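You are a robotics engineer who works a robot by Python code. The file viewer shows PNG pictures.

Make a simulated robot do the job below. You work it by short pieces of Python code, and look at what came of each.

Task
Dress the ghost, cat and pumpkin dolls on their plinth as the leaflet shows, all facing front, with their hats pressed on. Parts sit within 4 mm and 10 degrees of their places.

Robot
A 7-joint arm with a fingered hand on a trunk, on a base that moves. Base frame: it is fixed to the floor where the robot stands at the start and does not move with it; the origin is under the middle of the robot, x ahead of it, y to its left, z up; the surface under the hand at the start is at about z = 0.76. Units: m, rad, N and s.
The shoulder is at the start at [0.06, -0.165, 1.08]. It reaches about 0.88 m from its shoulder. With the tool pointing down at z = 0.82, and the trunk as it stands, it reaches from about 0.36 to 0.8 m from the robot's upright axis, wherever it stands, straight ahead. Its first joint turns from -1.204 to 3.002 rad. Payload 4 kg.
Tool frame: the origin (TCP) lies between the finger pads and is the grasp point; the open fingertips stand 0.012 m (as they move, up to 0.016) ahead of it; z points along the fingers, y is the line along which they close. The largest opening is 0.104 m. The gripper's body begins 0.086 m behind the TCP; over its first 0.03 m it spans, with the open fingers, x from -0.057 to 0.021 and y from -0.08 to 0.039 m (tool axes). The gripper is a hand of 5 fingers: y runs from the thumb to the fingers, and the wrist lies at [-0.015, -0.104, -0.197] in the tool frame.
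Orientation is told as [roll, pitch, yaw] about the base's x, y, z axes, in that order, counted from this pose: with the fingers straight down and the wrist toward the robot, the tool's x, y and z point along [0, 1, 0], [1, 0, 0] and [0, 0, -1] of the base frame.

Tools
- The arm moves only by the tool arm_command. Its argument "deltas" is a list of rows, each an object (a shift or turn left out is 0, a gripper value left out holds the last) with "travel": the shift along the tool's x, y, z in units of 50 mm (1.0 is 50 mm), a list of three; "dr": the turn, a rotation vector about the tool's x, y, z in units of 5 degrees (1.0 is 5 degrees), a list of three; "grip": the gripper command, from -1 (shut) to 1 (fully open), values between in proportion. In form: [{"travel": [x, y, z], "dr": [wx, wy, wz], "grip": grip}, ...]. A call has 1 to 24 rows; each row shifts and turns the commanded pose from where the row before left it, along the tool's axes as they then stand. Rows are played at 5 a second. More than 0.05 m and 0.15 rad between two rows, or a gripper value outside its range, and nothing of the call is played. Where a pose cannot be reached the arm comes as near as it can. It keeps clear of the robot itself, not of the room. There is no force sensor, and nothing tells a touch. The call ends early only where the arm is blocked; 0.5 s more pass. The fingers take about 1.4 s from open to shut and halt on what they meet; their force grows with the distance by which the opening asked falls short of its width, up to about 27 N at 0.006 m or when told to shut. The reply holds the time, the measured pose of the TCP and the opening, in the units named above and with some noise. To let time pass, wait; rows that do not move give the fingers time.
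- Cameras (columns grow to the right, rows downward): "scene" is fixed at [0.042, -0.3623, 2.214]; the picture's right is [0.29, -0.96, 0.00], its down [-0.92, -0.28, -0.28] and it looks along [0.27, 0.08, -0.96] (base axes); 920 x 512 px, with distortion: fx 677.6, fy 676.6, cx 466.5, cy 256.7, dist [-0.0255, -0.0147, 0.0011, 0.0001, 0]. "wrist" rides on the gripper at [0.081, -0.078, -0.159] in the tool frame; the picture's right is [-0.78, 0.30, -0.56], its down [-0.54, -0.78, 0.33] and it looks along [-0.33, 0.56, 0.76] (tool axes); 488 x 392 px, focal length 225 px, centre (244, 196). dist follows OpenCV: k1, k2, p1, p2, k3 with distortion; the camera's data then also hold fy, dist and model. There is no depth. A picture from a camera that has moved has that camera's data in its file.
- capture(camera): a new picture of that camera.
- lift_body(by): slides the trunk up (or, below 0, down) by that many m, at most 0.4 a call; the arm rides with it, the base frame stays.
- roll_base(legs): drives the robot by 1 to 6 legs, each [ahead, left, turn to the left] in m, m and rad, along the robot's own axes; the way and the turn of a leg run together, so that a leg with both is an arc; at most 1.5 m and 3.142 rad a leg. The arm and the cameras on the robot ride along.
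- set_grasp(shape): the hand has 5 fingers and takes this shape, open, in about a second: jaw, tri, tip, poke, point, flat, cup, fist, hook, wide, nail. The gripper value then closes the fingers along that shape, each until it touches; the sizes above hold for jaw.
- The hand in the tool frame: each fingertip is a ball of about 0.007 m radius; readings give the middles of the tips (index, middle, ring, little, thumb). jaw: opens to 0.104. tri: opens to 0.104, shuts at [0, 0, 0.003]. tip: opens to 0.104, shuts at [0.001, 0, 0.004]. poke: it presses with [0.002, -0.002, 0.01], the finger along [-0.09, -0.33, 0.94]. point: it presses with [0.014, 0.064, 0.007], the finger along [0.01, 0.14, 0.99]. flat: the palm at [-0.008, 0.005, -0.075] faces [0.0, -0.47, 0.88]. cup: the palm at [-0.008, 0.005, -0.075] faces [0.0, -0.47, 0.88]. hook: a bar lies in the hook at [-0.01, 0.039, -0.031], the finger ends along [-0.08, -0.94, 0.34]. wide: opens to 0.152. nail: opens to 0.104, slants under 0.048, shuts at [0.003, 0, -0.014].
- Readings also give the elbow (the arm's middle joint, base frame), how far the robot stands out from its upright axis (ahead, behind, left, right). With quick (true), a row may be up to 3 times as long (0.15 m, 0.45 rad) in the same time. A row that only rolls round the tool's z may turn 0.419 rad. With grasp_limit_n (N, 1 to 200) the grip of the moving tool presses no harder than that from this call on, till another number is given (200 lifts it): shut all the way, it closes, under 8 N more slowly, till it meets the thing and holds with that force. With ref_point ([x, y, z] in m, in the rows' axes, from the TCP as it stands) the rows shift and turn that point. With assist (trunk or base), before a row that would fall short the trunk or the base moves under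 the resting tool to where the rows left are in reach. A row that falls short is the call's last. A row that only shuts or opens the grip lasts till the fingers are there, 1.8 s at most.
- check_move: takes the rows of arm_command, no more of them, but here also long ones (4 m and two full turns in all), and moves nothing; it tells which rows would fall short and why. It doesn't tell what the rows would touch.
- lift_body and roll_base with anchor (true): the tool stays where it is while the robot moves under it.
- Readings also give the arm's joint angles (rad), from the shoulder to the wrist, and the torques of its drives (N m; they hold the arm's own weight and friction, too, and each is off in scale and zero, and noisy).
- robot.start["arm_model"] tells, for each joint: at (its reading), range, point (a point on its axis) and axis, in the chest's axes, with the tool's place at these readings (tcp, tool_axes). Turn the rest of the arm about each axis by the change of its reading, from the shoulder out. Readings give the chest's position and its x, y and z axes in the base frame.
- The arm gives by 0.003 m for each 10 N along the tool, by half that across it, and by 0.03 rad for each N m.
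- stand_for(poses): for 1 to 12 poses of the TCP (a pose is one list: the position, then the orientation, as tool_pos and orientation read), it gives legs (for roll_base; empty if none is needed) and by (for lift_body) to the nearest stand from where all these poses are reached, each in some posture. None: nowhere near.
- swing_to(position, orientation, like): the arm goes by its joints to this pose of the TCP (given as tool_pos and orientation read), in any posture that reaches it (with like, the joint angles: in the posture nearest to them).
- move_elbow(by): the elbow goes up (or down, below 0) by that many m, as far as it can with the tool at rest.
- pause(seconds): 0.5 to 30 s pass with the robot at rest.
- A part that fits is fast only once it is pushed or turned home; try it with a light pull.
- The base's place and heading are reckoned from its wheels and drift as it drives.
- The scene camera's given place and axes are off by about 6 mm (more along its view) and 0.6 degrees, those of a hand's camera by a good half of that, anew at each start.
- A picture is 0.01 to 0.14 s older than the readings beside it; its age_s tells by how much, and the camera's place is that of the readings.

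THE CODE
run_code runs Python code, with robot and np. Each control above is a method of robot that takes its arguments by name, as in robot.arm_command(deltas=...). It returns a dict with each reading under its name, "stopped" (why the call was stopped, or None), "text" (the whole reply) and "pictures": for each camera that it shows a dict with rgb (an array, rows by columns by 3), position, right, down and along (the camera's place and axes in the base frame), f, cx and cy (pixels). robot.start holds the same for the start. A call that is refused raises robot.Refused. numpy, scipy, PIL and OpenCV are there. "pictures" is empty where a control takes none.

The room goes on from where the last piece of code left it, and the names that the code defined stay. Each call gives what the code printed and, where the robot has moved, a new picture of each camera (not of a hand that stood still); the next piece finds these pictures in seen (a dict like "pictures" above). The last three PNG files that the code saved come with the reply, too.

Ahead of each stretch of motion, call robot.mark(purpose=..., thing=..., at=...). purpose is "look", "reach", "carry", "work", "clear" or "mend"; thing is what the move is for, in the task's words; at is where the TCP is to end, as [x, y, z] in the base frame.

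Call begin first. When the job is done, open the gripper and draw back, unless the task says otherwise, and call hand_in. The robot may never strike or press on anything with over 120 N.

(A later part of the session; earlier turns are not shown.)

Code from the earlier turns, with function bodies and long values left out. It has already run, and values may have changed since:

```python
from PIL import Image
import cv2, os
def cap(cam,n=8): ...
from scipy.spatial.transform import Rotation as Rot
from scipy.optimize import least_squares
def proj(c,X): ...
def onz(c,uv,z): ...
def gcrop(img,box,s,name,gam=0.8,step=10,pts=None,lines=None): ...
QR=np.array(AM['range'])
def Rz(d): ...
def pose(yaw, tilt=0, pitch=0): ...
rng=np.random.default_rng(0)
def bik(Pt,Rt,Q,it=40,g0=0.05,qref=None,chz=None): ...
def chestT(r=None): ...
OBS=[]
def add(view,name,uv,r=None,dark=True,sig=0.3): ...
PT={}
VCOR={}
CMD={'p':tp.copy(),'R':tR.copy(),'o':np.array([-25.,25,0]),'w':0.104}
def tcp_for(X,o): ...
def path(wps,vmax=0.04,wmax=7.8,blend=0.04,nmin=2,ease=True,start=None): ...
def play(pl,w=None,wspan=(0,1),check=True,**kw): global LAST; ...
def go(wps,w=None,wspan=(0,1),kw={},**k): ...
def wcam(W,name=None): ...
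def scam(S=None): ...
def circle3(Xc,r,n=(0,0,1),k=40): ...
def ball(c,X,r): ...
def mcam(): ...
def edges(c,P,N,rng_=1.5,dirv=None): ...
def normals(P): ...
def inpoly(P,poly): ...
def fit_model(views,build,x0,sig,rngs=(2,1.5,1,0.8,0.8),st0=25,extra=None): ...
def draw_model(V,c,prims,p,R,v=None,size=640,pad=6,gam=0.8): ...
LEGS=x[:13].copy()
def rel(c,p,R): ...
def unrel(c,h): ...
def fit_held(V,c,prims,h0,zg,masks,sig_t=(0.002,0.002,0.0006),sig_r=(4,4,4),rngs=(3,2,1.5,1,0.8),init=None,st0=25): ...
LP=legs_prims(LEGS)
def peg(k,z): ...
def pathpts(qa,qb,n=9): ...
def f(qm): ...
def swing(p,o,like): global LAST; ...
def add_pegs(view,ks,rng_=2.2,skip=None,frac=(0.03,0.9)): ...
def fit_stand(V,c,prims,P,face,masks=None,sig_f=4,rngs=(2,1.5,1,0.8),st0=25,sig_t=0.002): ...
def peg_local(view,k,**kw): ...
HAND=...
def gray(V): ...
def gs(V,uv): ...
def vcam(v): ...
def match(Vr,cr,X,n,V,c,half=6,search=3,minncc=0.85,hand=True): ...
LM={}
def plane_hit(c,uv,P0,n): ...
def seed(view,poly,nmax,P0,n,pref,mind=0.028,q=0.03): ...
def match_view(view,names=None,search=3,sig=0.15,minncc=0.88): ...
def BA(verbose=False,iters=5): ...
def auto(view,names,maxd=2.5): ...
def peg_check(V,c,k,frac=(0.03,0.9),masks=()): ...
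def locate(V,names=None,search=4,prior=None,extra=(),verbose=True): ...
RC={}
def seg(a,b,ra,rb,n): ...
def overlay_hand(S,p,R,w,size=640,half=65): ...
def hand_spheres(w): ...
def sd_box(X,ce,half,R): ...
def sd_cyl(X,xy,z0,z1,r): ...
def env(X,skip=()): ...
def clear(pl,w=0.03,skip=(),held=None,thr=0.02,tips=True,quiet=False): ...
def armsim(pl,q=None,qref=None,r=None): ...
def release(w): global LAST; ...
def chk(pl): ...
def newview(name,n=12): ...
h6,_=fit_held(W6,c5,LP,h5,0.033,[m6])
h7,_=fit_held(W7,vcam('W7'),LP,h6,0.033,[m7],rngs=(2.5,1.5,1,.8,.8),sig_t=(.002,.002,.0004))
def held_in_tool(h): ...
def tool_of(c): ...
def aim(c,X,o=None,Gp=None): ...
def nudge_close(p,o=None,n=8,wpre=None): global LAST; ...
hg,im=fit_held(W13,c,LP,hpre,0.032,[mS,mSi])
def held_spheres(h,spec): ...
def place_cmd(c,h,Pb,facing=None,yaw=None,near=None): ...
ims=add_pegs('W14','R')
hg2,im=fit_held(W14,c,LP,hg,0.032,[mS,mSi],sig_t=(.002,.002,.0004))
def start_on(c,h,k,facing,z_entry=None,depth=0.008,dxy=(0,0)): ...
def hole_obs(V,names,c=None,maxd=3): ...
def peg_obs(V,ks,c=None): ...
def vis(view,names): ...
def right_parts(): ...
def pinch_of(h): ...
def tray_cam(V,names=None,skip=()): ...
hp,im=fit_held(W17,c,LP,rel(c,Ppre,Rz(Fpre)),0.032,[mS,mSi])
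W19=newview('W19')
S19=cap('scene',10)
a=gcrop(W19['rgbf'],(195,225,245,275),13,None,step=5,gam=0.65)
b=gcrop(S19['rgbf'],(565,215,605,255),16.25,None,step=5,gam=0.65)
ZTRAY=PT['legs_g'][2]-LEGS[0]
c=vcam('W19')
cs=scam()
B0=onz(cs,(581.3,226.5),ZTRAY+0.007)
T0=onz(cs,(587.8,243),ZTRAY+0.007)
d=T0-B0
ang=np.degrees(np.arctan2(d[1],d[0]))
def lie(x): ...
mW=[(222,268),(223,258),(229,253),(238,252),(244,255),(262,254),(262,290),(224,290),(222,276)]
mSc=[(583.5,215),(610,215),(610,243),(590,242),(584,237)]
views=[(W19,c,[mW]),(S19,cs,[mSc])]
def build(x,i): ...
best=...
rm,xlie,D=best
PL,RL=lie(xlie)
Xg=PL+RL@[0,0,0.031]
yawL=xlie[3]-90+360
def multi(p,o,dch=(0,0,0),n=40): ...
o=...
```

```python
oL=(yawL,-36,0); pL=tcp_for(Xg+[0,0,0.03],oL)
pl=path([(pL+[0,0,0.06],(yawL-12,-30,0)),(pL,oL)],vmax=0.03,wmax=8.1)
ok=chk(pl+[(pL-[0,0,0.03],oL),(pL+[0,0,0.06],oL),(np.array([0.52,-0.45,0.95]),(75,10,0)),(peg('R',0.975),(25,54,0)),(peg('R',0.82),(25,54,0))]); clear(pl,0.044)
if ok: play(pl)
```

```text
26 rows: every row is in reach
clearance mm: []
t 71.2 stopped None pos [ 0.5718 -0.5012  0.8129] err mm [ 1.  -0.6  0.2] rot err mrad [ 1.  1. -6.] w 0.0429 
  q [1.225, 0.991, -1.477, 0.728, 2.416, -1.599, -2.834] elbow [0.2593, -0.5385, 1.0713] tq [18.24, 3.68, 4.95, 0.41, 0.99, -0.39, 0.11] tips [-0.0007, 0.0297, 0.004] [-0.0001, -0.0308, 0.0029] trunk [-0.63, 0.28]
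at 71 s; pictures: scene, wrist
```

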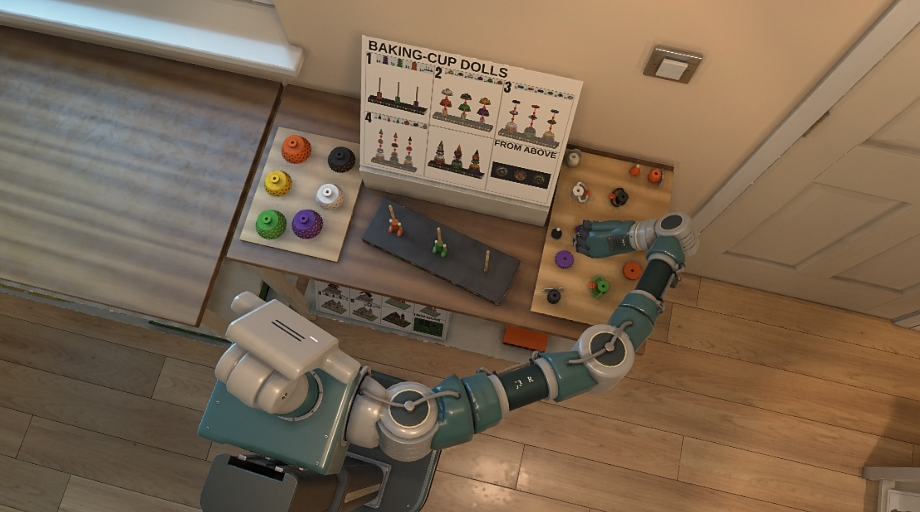

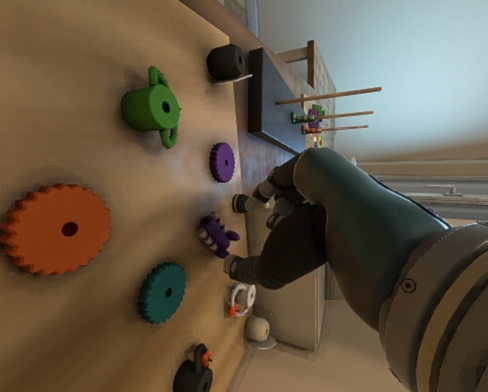

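```python
W20=newview('W20'); c=vcam('W20')
gcrop(W20['rgbf'],(110,30,400,200),4.5,'a.png',step=20,gam=0.7,pts=[proj(c,PT[n]) for n in ('pegL','pegM','pegR','pegR0','pegM0','plBR','plFR','body_g','head_cat','col_p')])
gcrop(W20['rgbf'],(125,185,295,392),5.5,'b.png',step=20,gam=0.6,pts=[proj(c,PT[n]) for n in ('col_t','body_w','body_k','head_ghost','hat_k')])
```

```text
at 71 s; pictures: a.png, b.png
```

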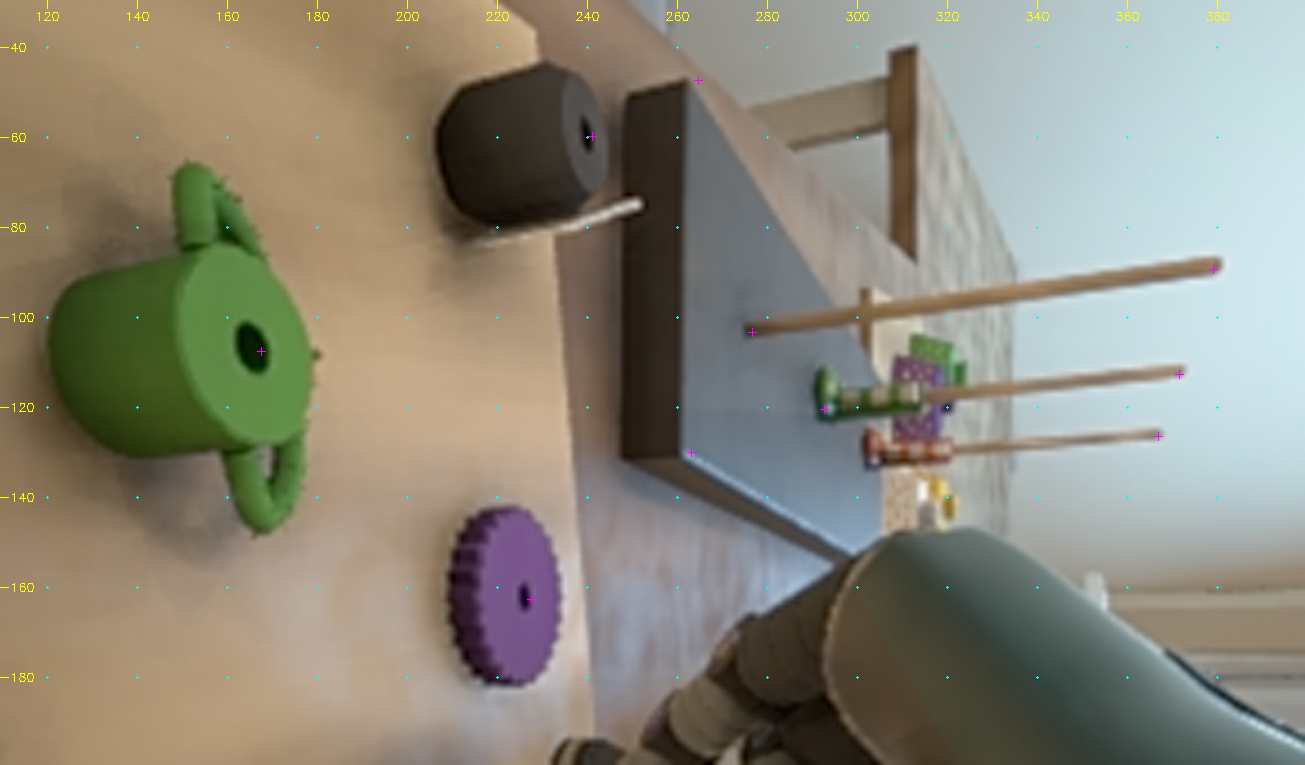

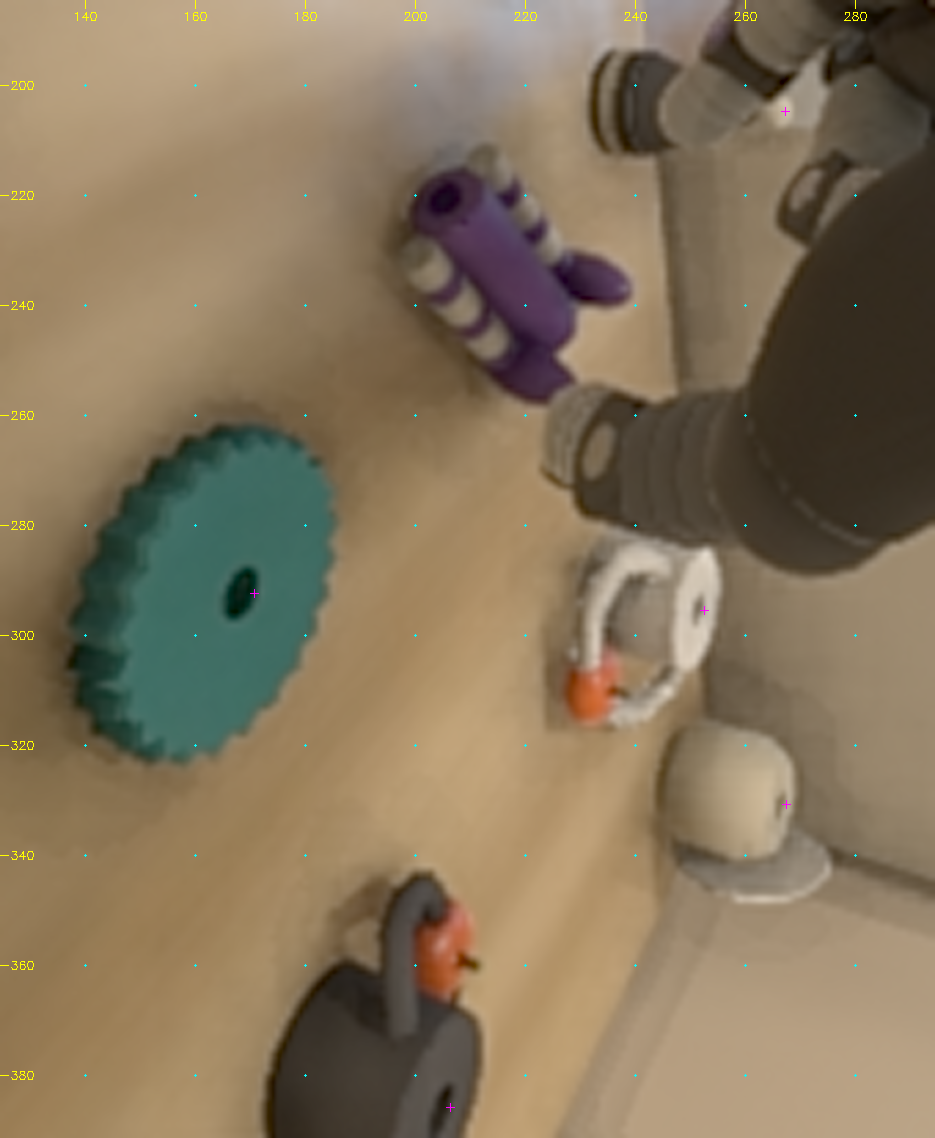

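```python
def ring_px(V,c,X,r=0.0031,rngs=(3,2,1,0.7),init=(0,0),st0=15,masks=()):
    P0=proj(c,circle3(X,r,k=33)[:-1]); N=normals(np.vstack([P0[-1:],P0,P0[:1]]))[1:-1]; N*=np.sign(((P0-P0.mean(0))*N).sum(1))[:,None]; s=np.array(init,float)
    for rg in rngs:
        E,st=edges(V,P0+s,N,rg,dirv=(0.58,0.58,0.58)); w=np.clip(st/st0,0,1)
        for m in masks: w=w*~inpoly(P0+s,m)
        s=least_squares(lambda y:np.r_[w*((P0+y[:2]+N*y[2]-E)*N).sum(1),y[2]*0.5],[*s,0],loss='soft_l1',f_scale=0.3).x[:2]
    return proj(c,X)+s
c=vcam('W20')
for n,ini in [('body_g',(-2,-.5)),('head_cat',(-1.3,-.5)),('col_p',(-1,-.3)),('col_t',(-2,0)),('col_o',(-3,0)),('body_w',(-1,0)),('body_k',(-1,0))]:
    u=ring_px(W20,c,PT[n],init=ini,rngs=(1.5,1,.7) if n!='col_o' else (3,2,1)); print(n,(u-proj(c,PT[n])).round(2)); add('W20',n,u,sig=0.25)
add_pegs('W20','LMR',frac=(0.03,0.6))
add('W20','pegR0',(275.6,102.7),sig=0.6); add('W20','plBR',(260.7,130.2),sig=0.5); add('W20','plFR',(262,46.6),sig=0.5)
BA(); RC.clear(); print({k:PT[k] for k in ('pegR','pegR0','legs_g','col_t','body_g','head_cat')},VCOR['W20']*1e3)
c=vcam('W20'); ZTRAY=PT['legs_g'][2]-LEGS[0]; cs=scam()
views=[(W19,vcam('W19'),[mW]),(S19,cs,[mSc]),(W20,c,[[(222,262),(228,254),(240,253),(240,280),(222,280)]])]
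x,sd,D,rm=fit_model(views,build,xlie,[.003,.003,.001,4,8],rngs=(2,1.5,1,0.8),st0=15); print(x,sd,rm,ZTRAY); xlie=x
Image.fromarray(draw_model(W20,c,*build(x,0),v=D[2][3],gam=0.6)).save('a.png')
pp,RR=tool_of(c); print('tool-cmd',(pp-CMD['p'])*1e3)
for h in (h6,h7,hg,hg2,hp): pinch_of(h)
```

```text
body_g [-2.01 -0.72]
head_cat [-1.25 -0.4 ]
col_p [-1.61 -0.44]
col_t [-2.32 -0.03]
col_o [-3.72 -0.87]
body_w [-1.11  0.01]
body_k [-1.77  0.56]
W20 L top [367.4  127.61] vs [0.38 1.11] base [0.09 1.2 ] r 0.83 33
W20 M top [371.17 112.08] vs [-0.41 -0.54] base [-0.06 -0.55] r 5.34 11
W20 R top [378.65  88.79] vs [-0.47 -0.58] base [-0.08 -0.6 ] r 4.74 14
cost 187.8 obs 824 params 340 wrist [-1.6  5.  -6.7  1.3 -3.2  2.1  0. ] +- [0.5 0.5 0.8 0.9 0.9 1.1 0.6]
large [('W20', 'pegL', [-0.7, -1.2])]
{'pegR': array([ 0.4355, -0.305 ,  0.9239]), 'pegR0': array([ 0.4355, -0.305 ,  0.7836]), 'legs_g': array([ 0.586 , -0.6425,  0.8154]), 'col_t': array([ 0.5971, -0.5636,  0.7786]), 'body_g': array([ 0.4716, -0.5587,  0.7936]), 'head_cat': array([ 0.4204, -0.4622,  0.7994])} [-0.0284  0.2238  0.3189 -0.2425 -0.2625  0.7831]
[   0.597    -0.4796    0.7765 -141.5615  -11.7449] [0.0001 0.0001 0.0001 0.178  0.5507] 0.18453192560260728 0.7705415695204653
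tool-cmd [-1.2855 -0.5131 -0.3954]
pinch centre [-0.0019 -0.0006  0.0035] height on part 0.0299
pinch centre [-0.0006 -0.0005  0.0035] height on part 0.0303
pinch centre [-0.0028 -0.0003  0.0035] height on part 0.0338
pinch centre [-0.0033  0.0001  0.0035] height on part 0.0334
pinch centre [-0.0018  0.0014  0.0035] height on part 0.0332
at 71 s; pictures: a.png
```

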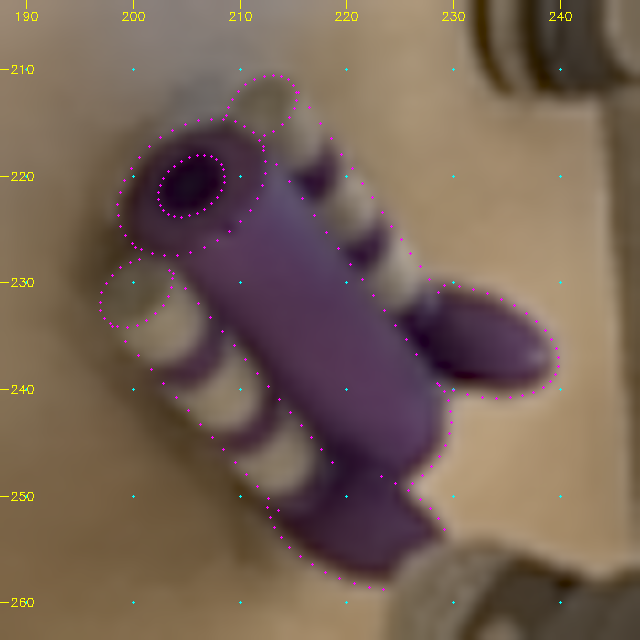

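```python
add('W20','pegR',(378.9,88.6),sig=0.4); add('W20','pegM',(371.5,111.9),sig=0.4); add('W20','pegL',(366.9,125.7),sig=0.4)
BA(); RC.clear(); c=vcam('W20'); cs=scam()
views=[(W19,vcam('W19'),[mW]),(S19,cs,[mSc]),(W20,c,[[(222,262),(228,254),(240,253),(240,280),(222,280)]])]
xlie,sd,D,rm=fit_model(views,build,xlie,[.003,.003,.001,4,8],rngs=(1.5,1,0.8),st0=15); print(xlie,PT['pegR'],PT['pegR0'])
ZPL=PT['pegR0'][2]; ZTOP=PT['pegR'][2]+0.0025; ZTRAY=0.770
PL,RL=lie(xlie); Xg=PL+RL@[0,0,0.031]; Xg[2]=xlie[2]+0.0022
G=np.array([0.0,0.0003,0.0035])
pg,og=aim(c,Xg,(xlie[3]+270,-36,0)); print(pg-CMD['p'],og)
r=go([(pg+[0,0,0.018],og),(pg,og)],vmax=0.012,blend=0.005,w=0.040)
```

```text
cost 181.1 obs 824 params 340 wrist [-1.7  4.9 -6.8  1.1 -3.1  2.2  0.1] +- [0.5 0.5 0.8 0.9 0.9 1.1 0.6]
[   0.5971   -0.4796    0.7765 -141.5806  -11.8157] [ 0.4355 -0.305   0.9241] [ 0.4355 -0.305   0.7836]
[ 0.0017  0.0008 -0.0307] [128.4194 -36.       0.    ]
t 72.5 stopped None pos [ 0.5721 -0.5017  0.7815] err mm [-0.4 -1.8 -0.5] rot err mrad [2. 2. 1.] w 0.0397 
  q [1.176, 0.932, -1.442, 0.627, 2.393, -1.618, -2.892] elbow [0.2692, -0.5284, 1.0486] tq [19.49, 3.93, 4.49, 0.78, 1.07, -0.48, 0.1] tips [0.0002, 0.0271, 0.0037] [0.0005, -0.0276, 0.0033] trunk [-0.625, 0.285]
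at 73 s; pictures: scene, wrist
```

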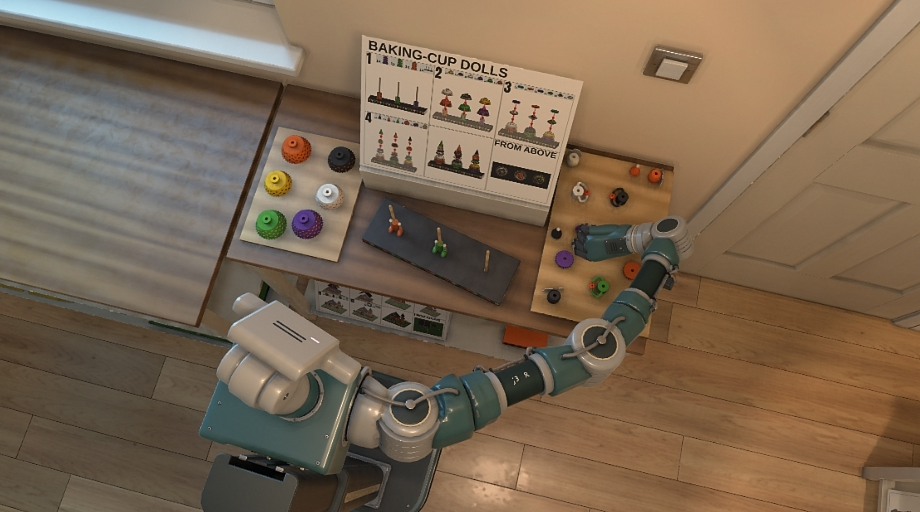

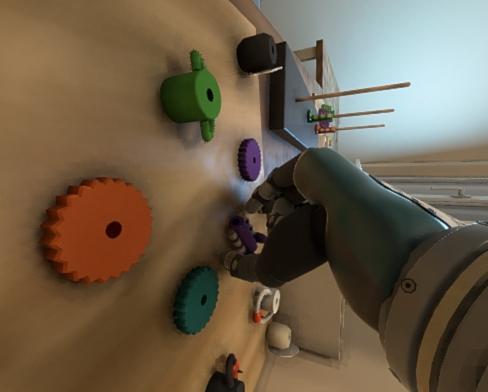

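```python
def ring_obs(V,names,c=None,**k):
    c=c or wcam(V); out=[]
    for n in names:
        uv=proj(c,PT[n])
        if (PT[n]-c['position'])@c['along']<0.04 or not(8<uv[0]<480 and 8<uv[1]<384) or cv2.pointPolygonTest(np.array(HAND,np.float32),(float(uv[0]),float(uv[1])),True)>-4: continue
        out.append((PT[n],ring_px(V,c,PT[n],**k),0.25))
    return out
W21=cap('wrist',12)
c,_=locate(W21,names=['lf0'],extra=ring_obs(W21,['body_g','col_t','col_o','col_p','head_cat'],rngs=(2.5,1.5,1,.7)))
mT=[(222,264),(223,256),(229,250.5),(238,250),(244,253),(262,251),(262,290),(224,290),(222,276)]; mI=[(243,200),(262,195),(262,212),(250,215),(243,212)]
hl,im=fit_held(W21,c,LP,rel(c,PL,RL),0.031,[mT,mI],sig_t=(.001,.001,.0007),sig_r=(1,1,1),st0=12)
p,R=unrel(c,hl); X2=p+R@[0,0,0.031]; pp,RR=tool_of(c); print('pinch - part axis (world mm)',(pp+RR@G-X2)*1e3,'along tool y',(pp+RR@G-X2)@RR[:,1]*1e3)
m=mcam(); b=gcrop(W21['rgbf'],(210,195,290,275),8,None,gam=0.6,lines=[ball(m,[0,0.027,0.0038],0.007),ball(m,[0,-0.027,0.003],0.007)])
Image.fromarray(np.hstack([im,b])).save('a.png')
```

```text
located by 4 corr [ 0.2 -0.4  0.5  0.5 -0.9  1.2] res px 0.106
held shift mm [ 0.18  0.38 -0.14] rot deg [-0.39  0.2  -0.04] sd [0.27 0.63 0.32] [0.48 0.39 0.21] res 0.18
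  axis [-0.7839 -0.6209  0.0069] facing -49.7 bottom [ 0.5973 -0.4793  0.7761]
pinch - part axis (world mm) [ 0.2291 -1.1078  2.093 ] along tool y -1.0039241419940896
at 73 s; pictures: a.png
```

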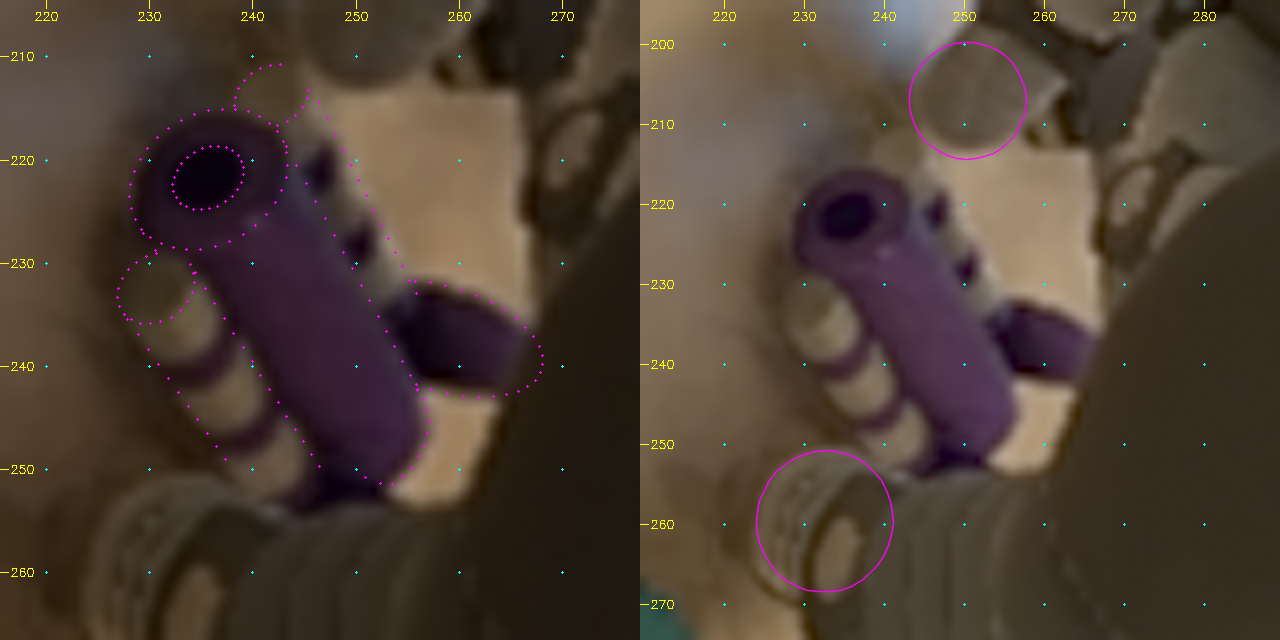

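```python
Plie,Rlie=p.copy(),R.copy()
nudge_close(CMD['p']+RR[:,1]*0.001+[0,0,-0.0015],n=6,wpre=0.035)
```

```text
t 73.4 stopped None pos [ 0.5717 -0.4994  0.7807] err mm [-0.2 -0.3  0.2] rot err mrad [2. 4. 1.] w 0.0245 
  q [1.171, 0.937, -1.44, 0.641, 2.395, -1.609, -2.889] elbow [0.2677, -0.5285, 1.0461] tq [17.71, 3.28, 4.07, -0.03, 0.84, -0.39, 0.1] tips [-0.0005, 0.0189, 0.0045] [-0.0009, -0.0213, 0.0034] trunk [-0.625, 0.285]
at 73 s; pictures: scene, wrist
```

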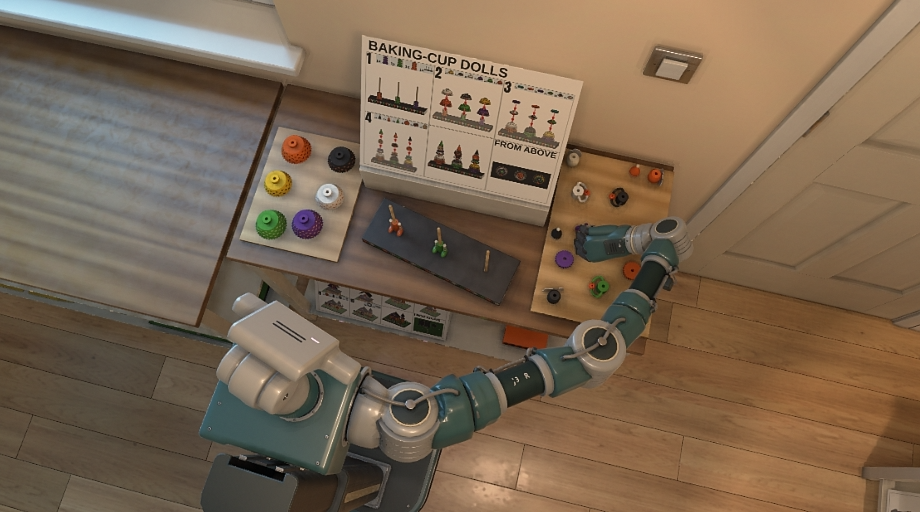

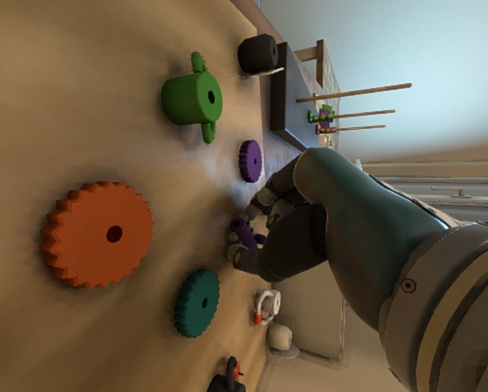

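```python
W22=cap('wrist',12)
c,_=locate(W22,names=['lf0'],extra=ring_obs(W22,['body_g','col_t','col_o','col_p','head_cat'],rngs=(2.5,1.5,1,.7)))
mT=[(224,258),(226,248),(231,242),(241,241.5),(246,244.5),(262,244),(262,290),(228,290),(226,266)]; mI=[(241,214),(244,203),(262,200),(262,217),(250,222),(245,219)]
hl2,im=fit_held(W22,c,LP,rel(c,Plie,Rlie),0.031,[mT,mI],sig_t=(.001,.001,.001),sig_r=(6,6,3),st0=12)
def rep_tool(h):
    p,R=held_in_tool(h); t=(G-p)@R[:,2]; print('axis point nearest the pinch',((p+t*R[:,2]-G)*1e3).round(1),'at height',round(t*1e3,1),'axis in tool',R[:,2],'side axis in tool',R[:,1])
rep_tool(hl2)
b=gcrop(W22['rgbf'],(210,195,290,275),8,None,gam=0.55)
Image.fromarray(np.hstack([im,b])).save('a.png')
```

```text
located by 4 corr [-1.  -0.7  0.   0.3 -0.4  0.8] res px 0.084
held shift mm [ 0.23  0.13 -0.14] rot deg [-0.85 -1.54  0.37] sd [0.3  0.71 0.37] [0.64 0.76 0.29] res 0.16
  axis [-0.7799 -0.6259 -0.0048] facing -52.8 bottom [ 0.5974 -0.479   0.7764]
axis point nearest the pinch [ 0.6 -0.4  0.9] at height 32.3 axis in tool [ 0.8125 -0.0078 -0.583 ] side axis in tool [-0.0935  0.9852 -0.1435]
at 73 s; pictures: a.png
```

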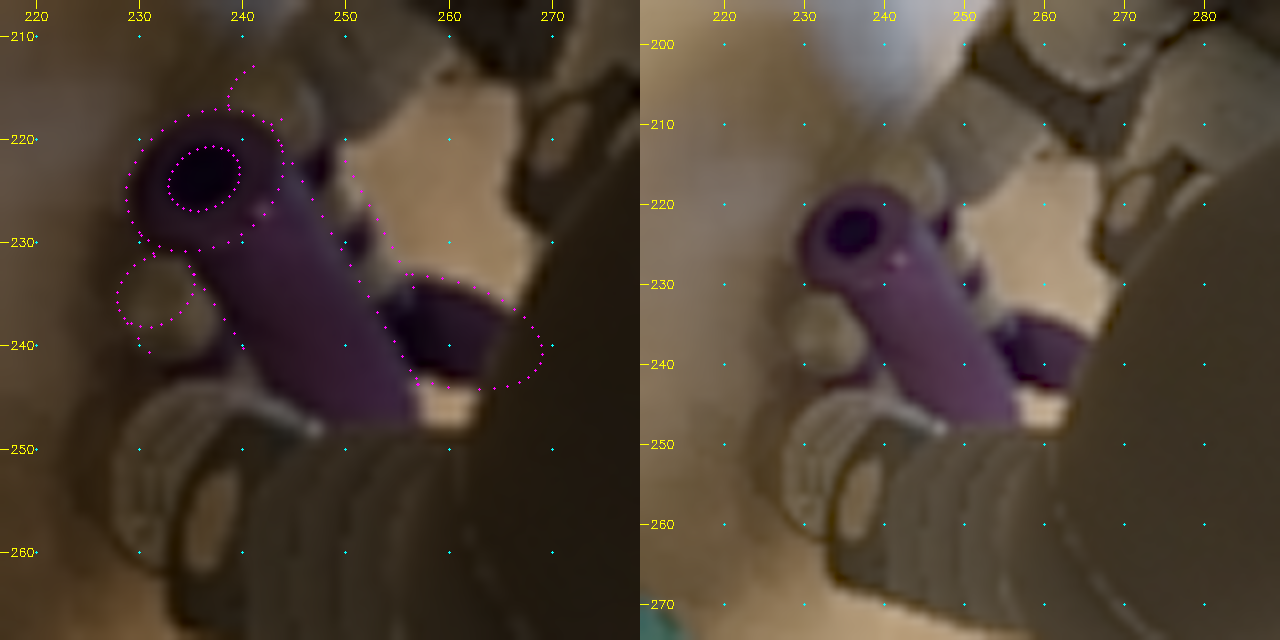

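```python
p0=CMD['p'].copy(); o0=CMD['o'].copy()
r=play([(p0+[0,0,z],o0) for z in (0,0,0,0.002,0.006,0.011,0.015)])
```

```text
t 75.3 stopped None pos [ 0.5715 -0.4995  0.7959] err mm [-0.4 -0.4  0.4] rot err mrad [ 0.  6. -1.] w 0.0136 
  q [1.19, 0.967, -1.428, 0.693, 2.384, -1.611, -2.85] elbow [0.2653, -0.5354, 1.0572] tq [18.94, 3.36, 5.1, 0.02, 1.11, -0.55, 0.02] tips [0.0009, 0.0109, 0.0033] [-0.0003, -0.0144, 0.0036] trunk [-0.625, 0.285]
at 75 s; pictures: scene, wrist
```

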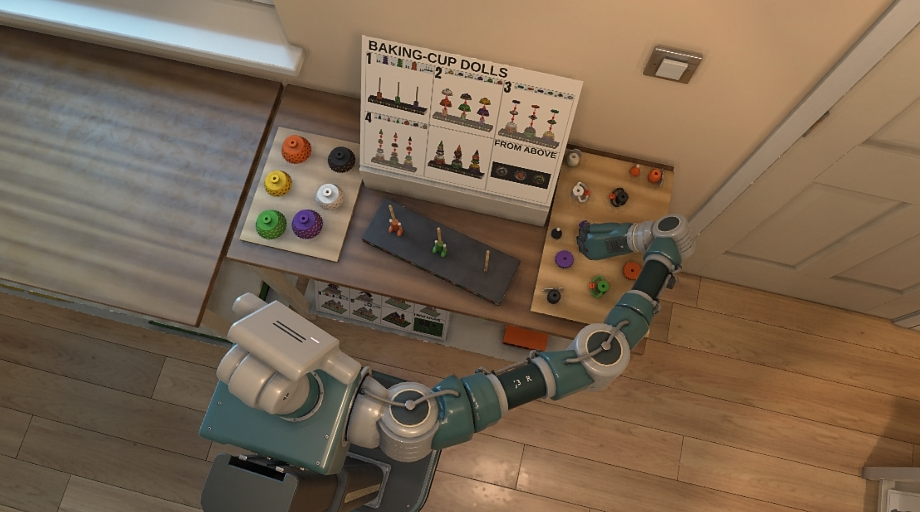

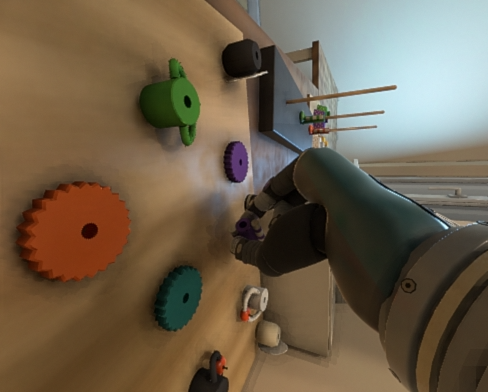

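```python
W23=cap('wrist',12); c=wcam(W23)
hl3,im=fit_held(W23,c,LP,hl2,0.031,[mT,mI],sig_t=(.002,.002,.002),sig_r=(10,10,5),st0=12); rep_tool(hl3)
b=gcrop(W23['rgbf'],(210,195,290,275),8,None,gam=0.55)
Image.fromarray(np.hstack([im,b])).save('a.png')
```

```text
held shift mm [1.11 0.56 0.49] rot deg [ 0.44  1.87 -3.66] sd [0.62 1.47 0.73] [0.71 1.11 0.49] res 0.17
  axis [-0.8178 -0.5751  0.0184] facing -49.7 bottom [ 0.5988 -0.4798  0.7907]
axis point nearest the pinch [ 0.4 -0.5  0.4] at height 33.5 axis in tool [ 0.7985  0.0559 -0.5994] side axis in tool [-0.1623  0.9788 -0.125 ]
at 75 s; pictures: a.png
```

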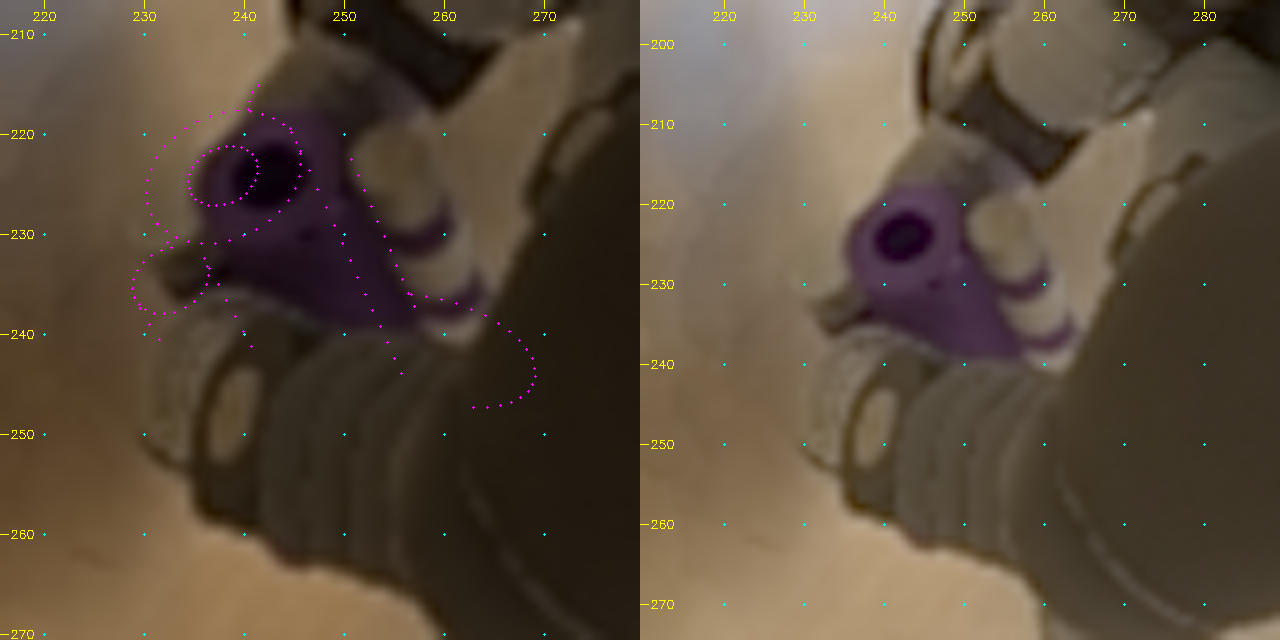

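```python
mT=[(229,250),(229.5,241),(234,237),(241,235),(250,238),(262,240),(262,226),(275,215),(290,215),(290,290),(228,290)]
best=None
for roll in (-40,-48,-56):
  for dz in (0.003,0.005):
    p,R=unrel(c,hl2); g0=p+R@[0,0,0.031]+[0,0,dz]; R2=R@Rz(roll); h0=rel(c,g0-R2@[0,0,0.031],R2)
    h,im=fit_held(W23,c,LP,h0,0.031,[mT],sig_t=(.002,.002,.002),sig_r=(8,8,5),st0=10,rngs=(2.5,2,1.5,1,.8)); rep_tool(h)
    ims.append(im)
Image.fromarray(np.vstack([np.hstack([cv2.resize(i,(450,450)) for i in ims[-6:-3]]),np.hstack([cv2.resize(i,(450,450)) for i in ims[-3:]])])).save('a.png')
```

```text
held shift mm [-3.87 -4.72  2.69] rot deg [-0.47 -2.53  7.85] sd [0.7  2.49 1.4 ] [1.63 1.89 2.52] res 0.17
  axis [-0.6861 -0.7269 -0.0301] facing -44.9 bottom [ 0.5897 -0.4804  0.7974]
axis point nearest the pinch [-2.8 -1.  -3.8] at height 26.2 axis in tool [ 0.8192 -0.145  -0.5549] side axis in tool [-0.3368  0.6615 -0.6701]
held shift mm [-0.24 -0.    0.11] rot deg [ 8.97 11.85 -0.52] sd [0.4  0.96 0.57] [1.31 1.04 1.3 ] res 0.17
  axis [-0.7794 -0.6236  0.0607] facing -49.7 bottom [ 0.5962 -0.4788  0.794 ]
axis point nearest the pinch [-2.6 -0.3 -3.2] at height 31.8 axis in tool [ 0.7736 -0.0059 -0.6336] side axis in tool [-0.5687  0.4345 -0.6984]
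held shift mm [ 0.58 -0.54  4.16] rot deg [26.07 -1.18  0.36] sd [0.7  1.83 1.04] [1.8  0.89 1.27] res 0.21
  axis [-0.7728 -0.5622 -0.2946] facing -57.5 bottom [ 0.5969 -0.4813  0.807 ]
axis point nearest the pinch [-1.7 -1.1 -5.1] at height 34.2 axis in tool [ 0.9466  0.0376 -0.3202] side axis in tool [-0.3205  0.2191 -0.9216]
held shift mm [-0.21  0.01  0.15] rot deg [ 2.96  6.7  -0.37] sd [0.41 0.97 0.58] [1.32 0.98 1.34] res 0.18
  axis [-0.7806 -0.6225  0.0559] facing -49.9 bottom [ 0.5963 -0.4789  0.7942]
axis point nearest the pinch [-2.6 -0.3 -3.2] at height 31.9 axis in tool [ 0.7767 -0.0043 -0.6299] side axis in tool [-0.5663  0.4331 -0.7012]
held shift mm [ 0.69 -0.41  4.03] rot deg [19.5  -5.6  -1.03] sd [0.69 1.8  1.02] [1.72 0.83 1.31] res 0.21
  axis [-0.7763 -0.5625 -0.2844] facing -57.5 bottom [ 0.5971 -0.4811  0.8066]
axis point nearest the pinch [-1.7 -1.  -5. ] at height 34.2 axis in tool [ 0.9431  0.0396 -0.3303] side axis in tool [-0.3307  0.2185 -0.9181]
held shift mm [-0.21  0.01  0.16] rot deg [-3.15  1.71 -0.19] sd [0.41 0.97 0.59] [1.31 0.92 1.39] res 0.18
  axis [-0.781  -0.6222  0.0545] facing -50.0 bottom [ 0.5963 -0.4789  0.7942]
axis point nearest the pinch [-2.6 -0.3 -3.2] at height 31.9 axis in tool [ 0.7775 -0.0038 -0.6288] side axis in tool [-0.5661  0.4312 -0.7026]
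at 75 s; pictures: a.png
```

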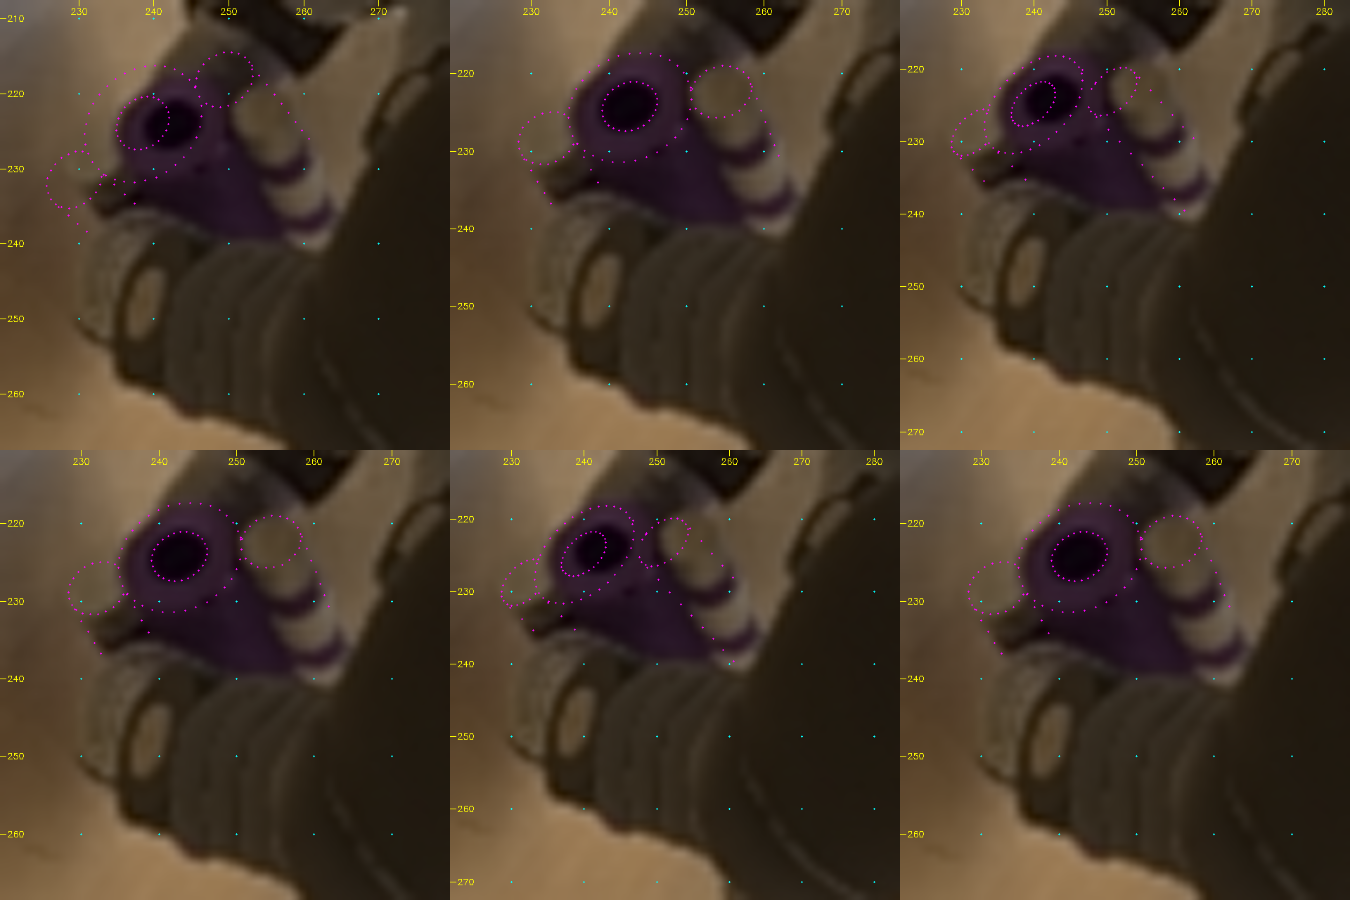

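```python
hl3=h
p0=CMD['p'].copy(); o0=CMD['o'].copy()
pu=np.array([0.555,-0.515,0.86]); ou=(5,51,0)
pl=path([(p0+[0,0,0.04],o0+[-6,6,0]),(np.array([0.562,-0.51,0.85]),(65,8,0)),(pu,ou)],vmax=0.02,wmax=7.5,blend=0.02)
ok=chk(pl+[(np.array([0.5,-0.42,0.97]),ou),(peg('R',0.972),ou),(peg('R',0.91),ou),(peg('R',0.825),(-35,51,0))]); cl=clear(pl,0.014,held=held_spheres(hl3,[((0,0,.005),.016),((0,0,.035),.012)]))
if ok: play(pl)
```

```text
26 rows: every row is in reach
clearance mm: [(18, 'table', 'held', 0)]
t 80.2 stopped None pos [ 0.5559 -0.5155  0.8599] err mm [ 0.9 -0.5 -0.1] rot err mrad [1. 2. 1.] w 0.0144 
  q [0.942, 1.255, -1.185, 1.025, 2.639, -1.072, -0.503] elbow [0.1715, -0.5853, 1.0681] tq [14.98, 6.36, 6.65, 0.58, 1.17, -0.09, -0.05] tips [0.0018, 0.0108, 0.0036] [-0.0003, -0.0144, 0.0036] trunk [-0.625, 0.285]
at 80 s; pictures: scene, wrist
```

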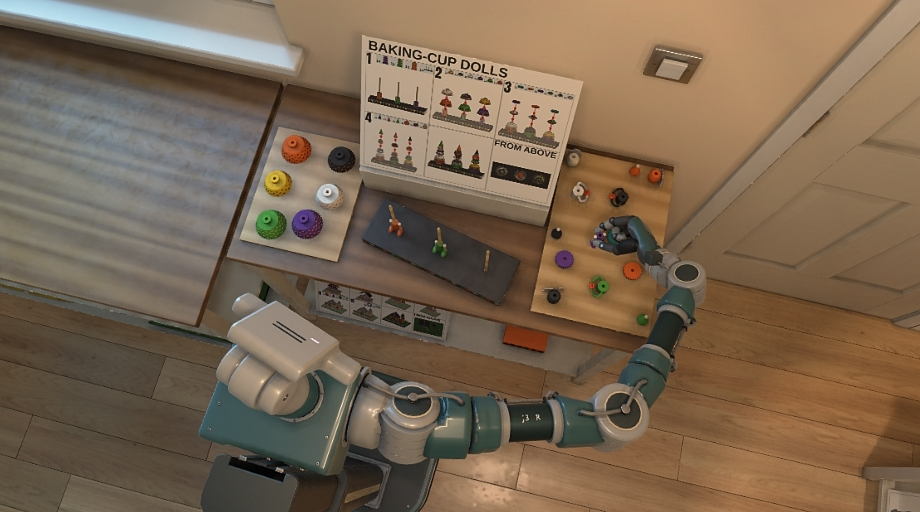

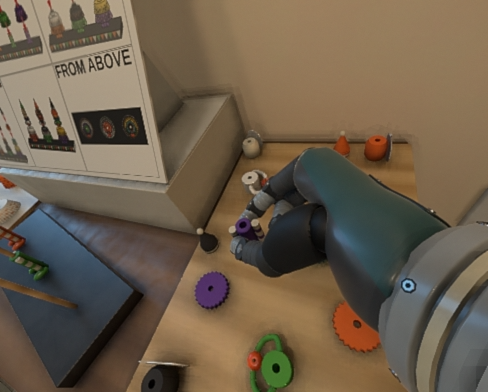

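```python
W24=cap('wrist',12); S24=cap('scene',10)
c,_=locate(W24,extra=ring_obs(W24,['body_g','col_p','head_cat','head_pump','head_ghost'],rngs=(2.5,1.5,1,.7)))
def fit_held2(views,prims,c,h0,zg,sig_t=(0.002,0.002,0.002),sig_r=(4,4,4),rngs=(2,1.5,1,0.8),st0=15):
    p0,R0=unrel(c,h0); g0=p0+R0@[0,0,zg]
    def build(x,i):
        R=Rot.from_rotvec(np.radians(x[3:])).as_matrix()@R0; return prims,g0+x[:3]-R@[0,0,zg],R
    x,sd,D,rm=fit_model(views,build,np.zeros(6),[*sig_t,*sig_r],rngs=rngs,st0=st0)
    _,p,R=build(x,0); print('held shift mm',(x[:3]*1e3).round(2),'rot deg',x[3:].round(2),'sd',(sd[:3]*1e3).round(2),sd[3:].round(2),'res',round(rm,2))
    print('  axis',R[:,2],'facing',round(np.degrees(np.arctan2(R[1,0],R[0,0])),1),'bottom',p)
    return rel(c,p,R),np.hstack([draw_model(v[0],v[1],prims,p,R,v=d[3],gam=0.65) for v,d in zip(views,D)])
hl4,im=fit_held(W24,c,LP,hl3,0.031,[mT],sig_t=(.002,.002,.002),sig_r=(4,4,4),st0=12); rep_tool(hl4)
p,R=unrel(c,hl4); cs=scam()
b=draw_model(S24,cs,LP,p,R,gam=0.65,pad=8)
Image.fromarray(np.hstack([im,b])).save('a.png')
```

```text
located by 22 corr [-1.3  0.9 -0.  -1.  -0.7 -0.9] res px 0.094
held shift mm [-0.4  -0.7   1.62] rot deg [ 0.67 -3.26  1.73] sd [0.51 0.53 0.79] [1.02 1.04 0.68] res 0.11
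  axis [-0.0585 -0.0139  0.9982] facing -147.8 bottom [ 0.5554 -0.5168  0.8278]
axis point nearest the pinch [-3.1 -0.7 -3.7] at height 30.2 axis in tool [ 0.7712 -0.0613 -0.6336] side axis in tool [-0.5424  0.4576 -0.7045]
at 80 s; pictures: a.png
```

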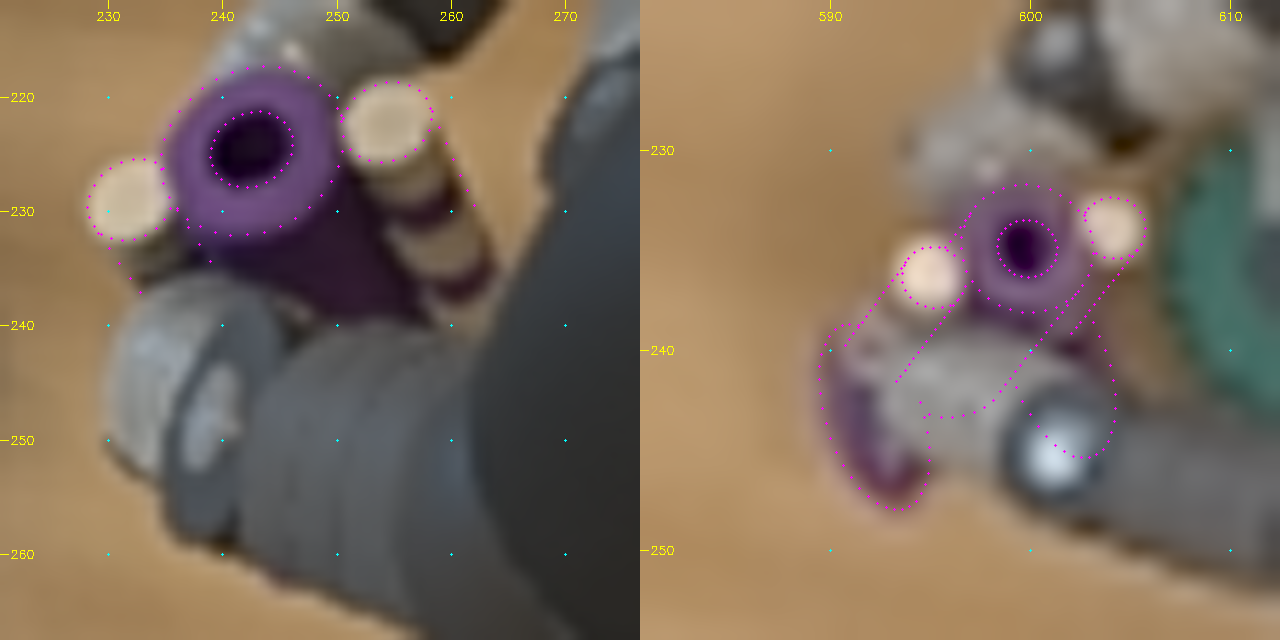

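```python
mSs=[(591.5,243),(592,239),(597,238),(604,239),(615,240),(615,255),(597,250),(594,245)]
hl5,im=fit_held2([(W24,c,[mT]),(S24,cs,[mSs])],LP,c,hl4,0.031); rep_tool(hl5)
pa,oa=place_cmd(c,hl5,peg('R',ZTOP+0.014),None,yaw=3); print(pa,oa)
p0=CMD['p'].copy(); o0=CMD['o'].copy()
pl=path([(np.array([0.53,-0.48,0.95]),(o0+oa)/2),(pa+[0.02,-0.04,0.018],oa),(pa,oa)],blend=0.04,vmax=0.032)
ok=chk(pl+[(pa-[0,0,0.06],oa),(pa-[0,0,0.152],oa-[40,0,0])]); cl=clear(pl,0.014,held=held_spheres(hl5,[((0,0,.01),.012)]))
robot.mark(purpose='carry',thing='purple legs',at=(pa-[0,0,0.152]).tolist())
if ok: play(pl)
```

```text
held shift mm [ 0.43  0.3  -0.82] rot deg [-0.52  0.02 -0.28] sd [0.13 0.1  0.21] [0.37 0.43 0.51] res 0.12
  axis [-0.0582 -0.0046  0.9983] facing -148.0 bottom [ 0.5558 -0.5168  0.8269]
axis point nearest the pinch [-2.9 -0.3 -3.5] at height 31.1 axis in tool [ 0.7771 -0.0602 -0.6265] side axis in tool [-0.5379  0.4533 -0.7108]
[ 0.4354 -0.3032  0.9739] [ 3.     50.9945  5.4907]
13 rows: every row is in reach
clearance mm: [(11, 'pegR', 'held', 10)]
t 82.9 stopped None pos [ 0.4355 -0.3034  0.976 ] err mm [ 0.1 -0.2  2.1] rot err mrad [ 5.  7. -3.] w 0.0 
  q [0.925, 1.637, -1.068, 2.121, 2.248, -0.604, 0.293] elbow [0.0695, -0.6048, 1.1417] tq [8.77, 5.03, 7.44, 0.33, 0.67, 0.86, -0.08] tips [0.0023, 0.0052, 0.0041] [0.0003, -0.0062, 0.0038] trunk [-0.625, 0.285]
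at 83 s; pictures: scene, wrist
```

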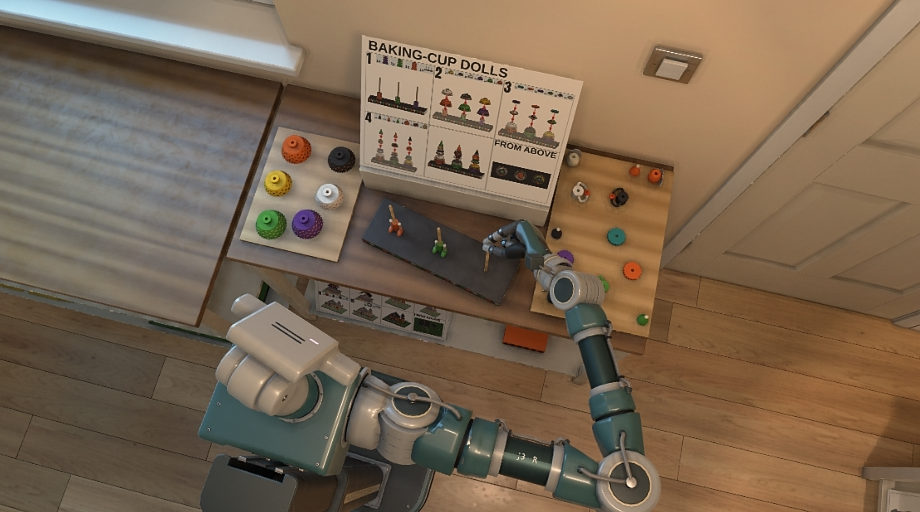

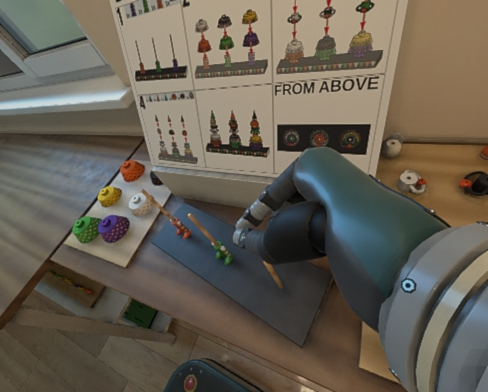

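```python
W25=cap('wrist',12); S25=cap('scene',10)
c,_=locate(W25,extra=peg_obs(W25,'LM')); peg_check(W25,c,'R',(0.3,0.92))
hl6,im=fit_held(W25,c,LP,hl5,0.031,[mT],sig_t=(.001,.001,.0005),sig_r=(1,1,2),st0=12,rngs=(2,1.5,1,.8)); rep_tool(hl6)
p,R=unrel(c,hl6); print(PT['pegR'])
b=draw_model(S25,cs,LP,p,R,gam=0.65,pad=8)
Image.fromarray(np.hstack([im,b])).save('a.png')
```

```text
located by 36 corr [-0.8  1.1  1.4 -1.4 -1.5  0.8] res px 0.052
peg R seen offset along [ 0.77 -0.64  0.  ] mm: 0.06 0.11 n 40
held shift mm [ 0.38 -0.25  0.01] rot deg [0.04 0.34 0.96] sd [0.29 0.33 0.46] [0.9  0.95 1.04] res 0.21
  axis [ 0.0145 -0.0031  0.9999] facing -145.0 bottom [ 0.4339 -0.3053  0.9427]
axis point nearest the pinch [-3.   0.1 -3.8] at height 31.1 axis in tool [ 0.7766 -0.0543 -0.6277] side axis in tool [-0.5353  0.4684 -0.7029]
[ 0.4355 -0.305   0.9241]
at 83 s; pictures: a.png
```

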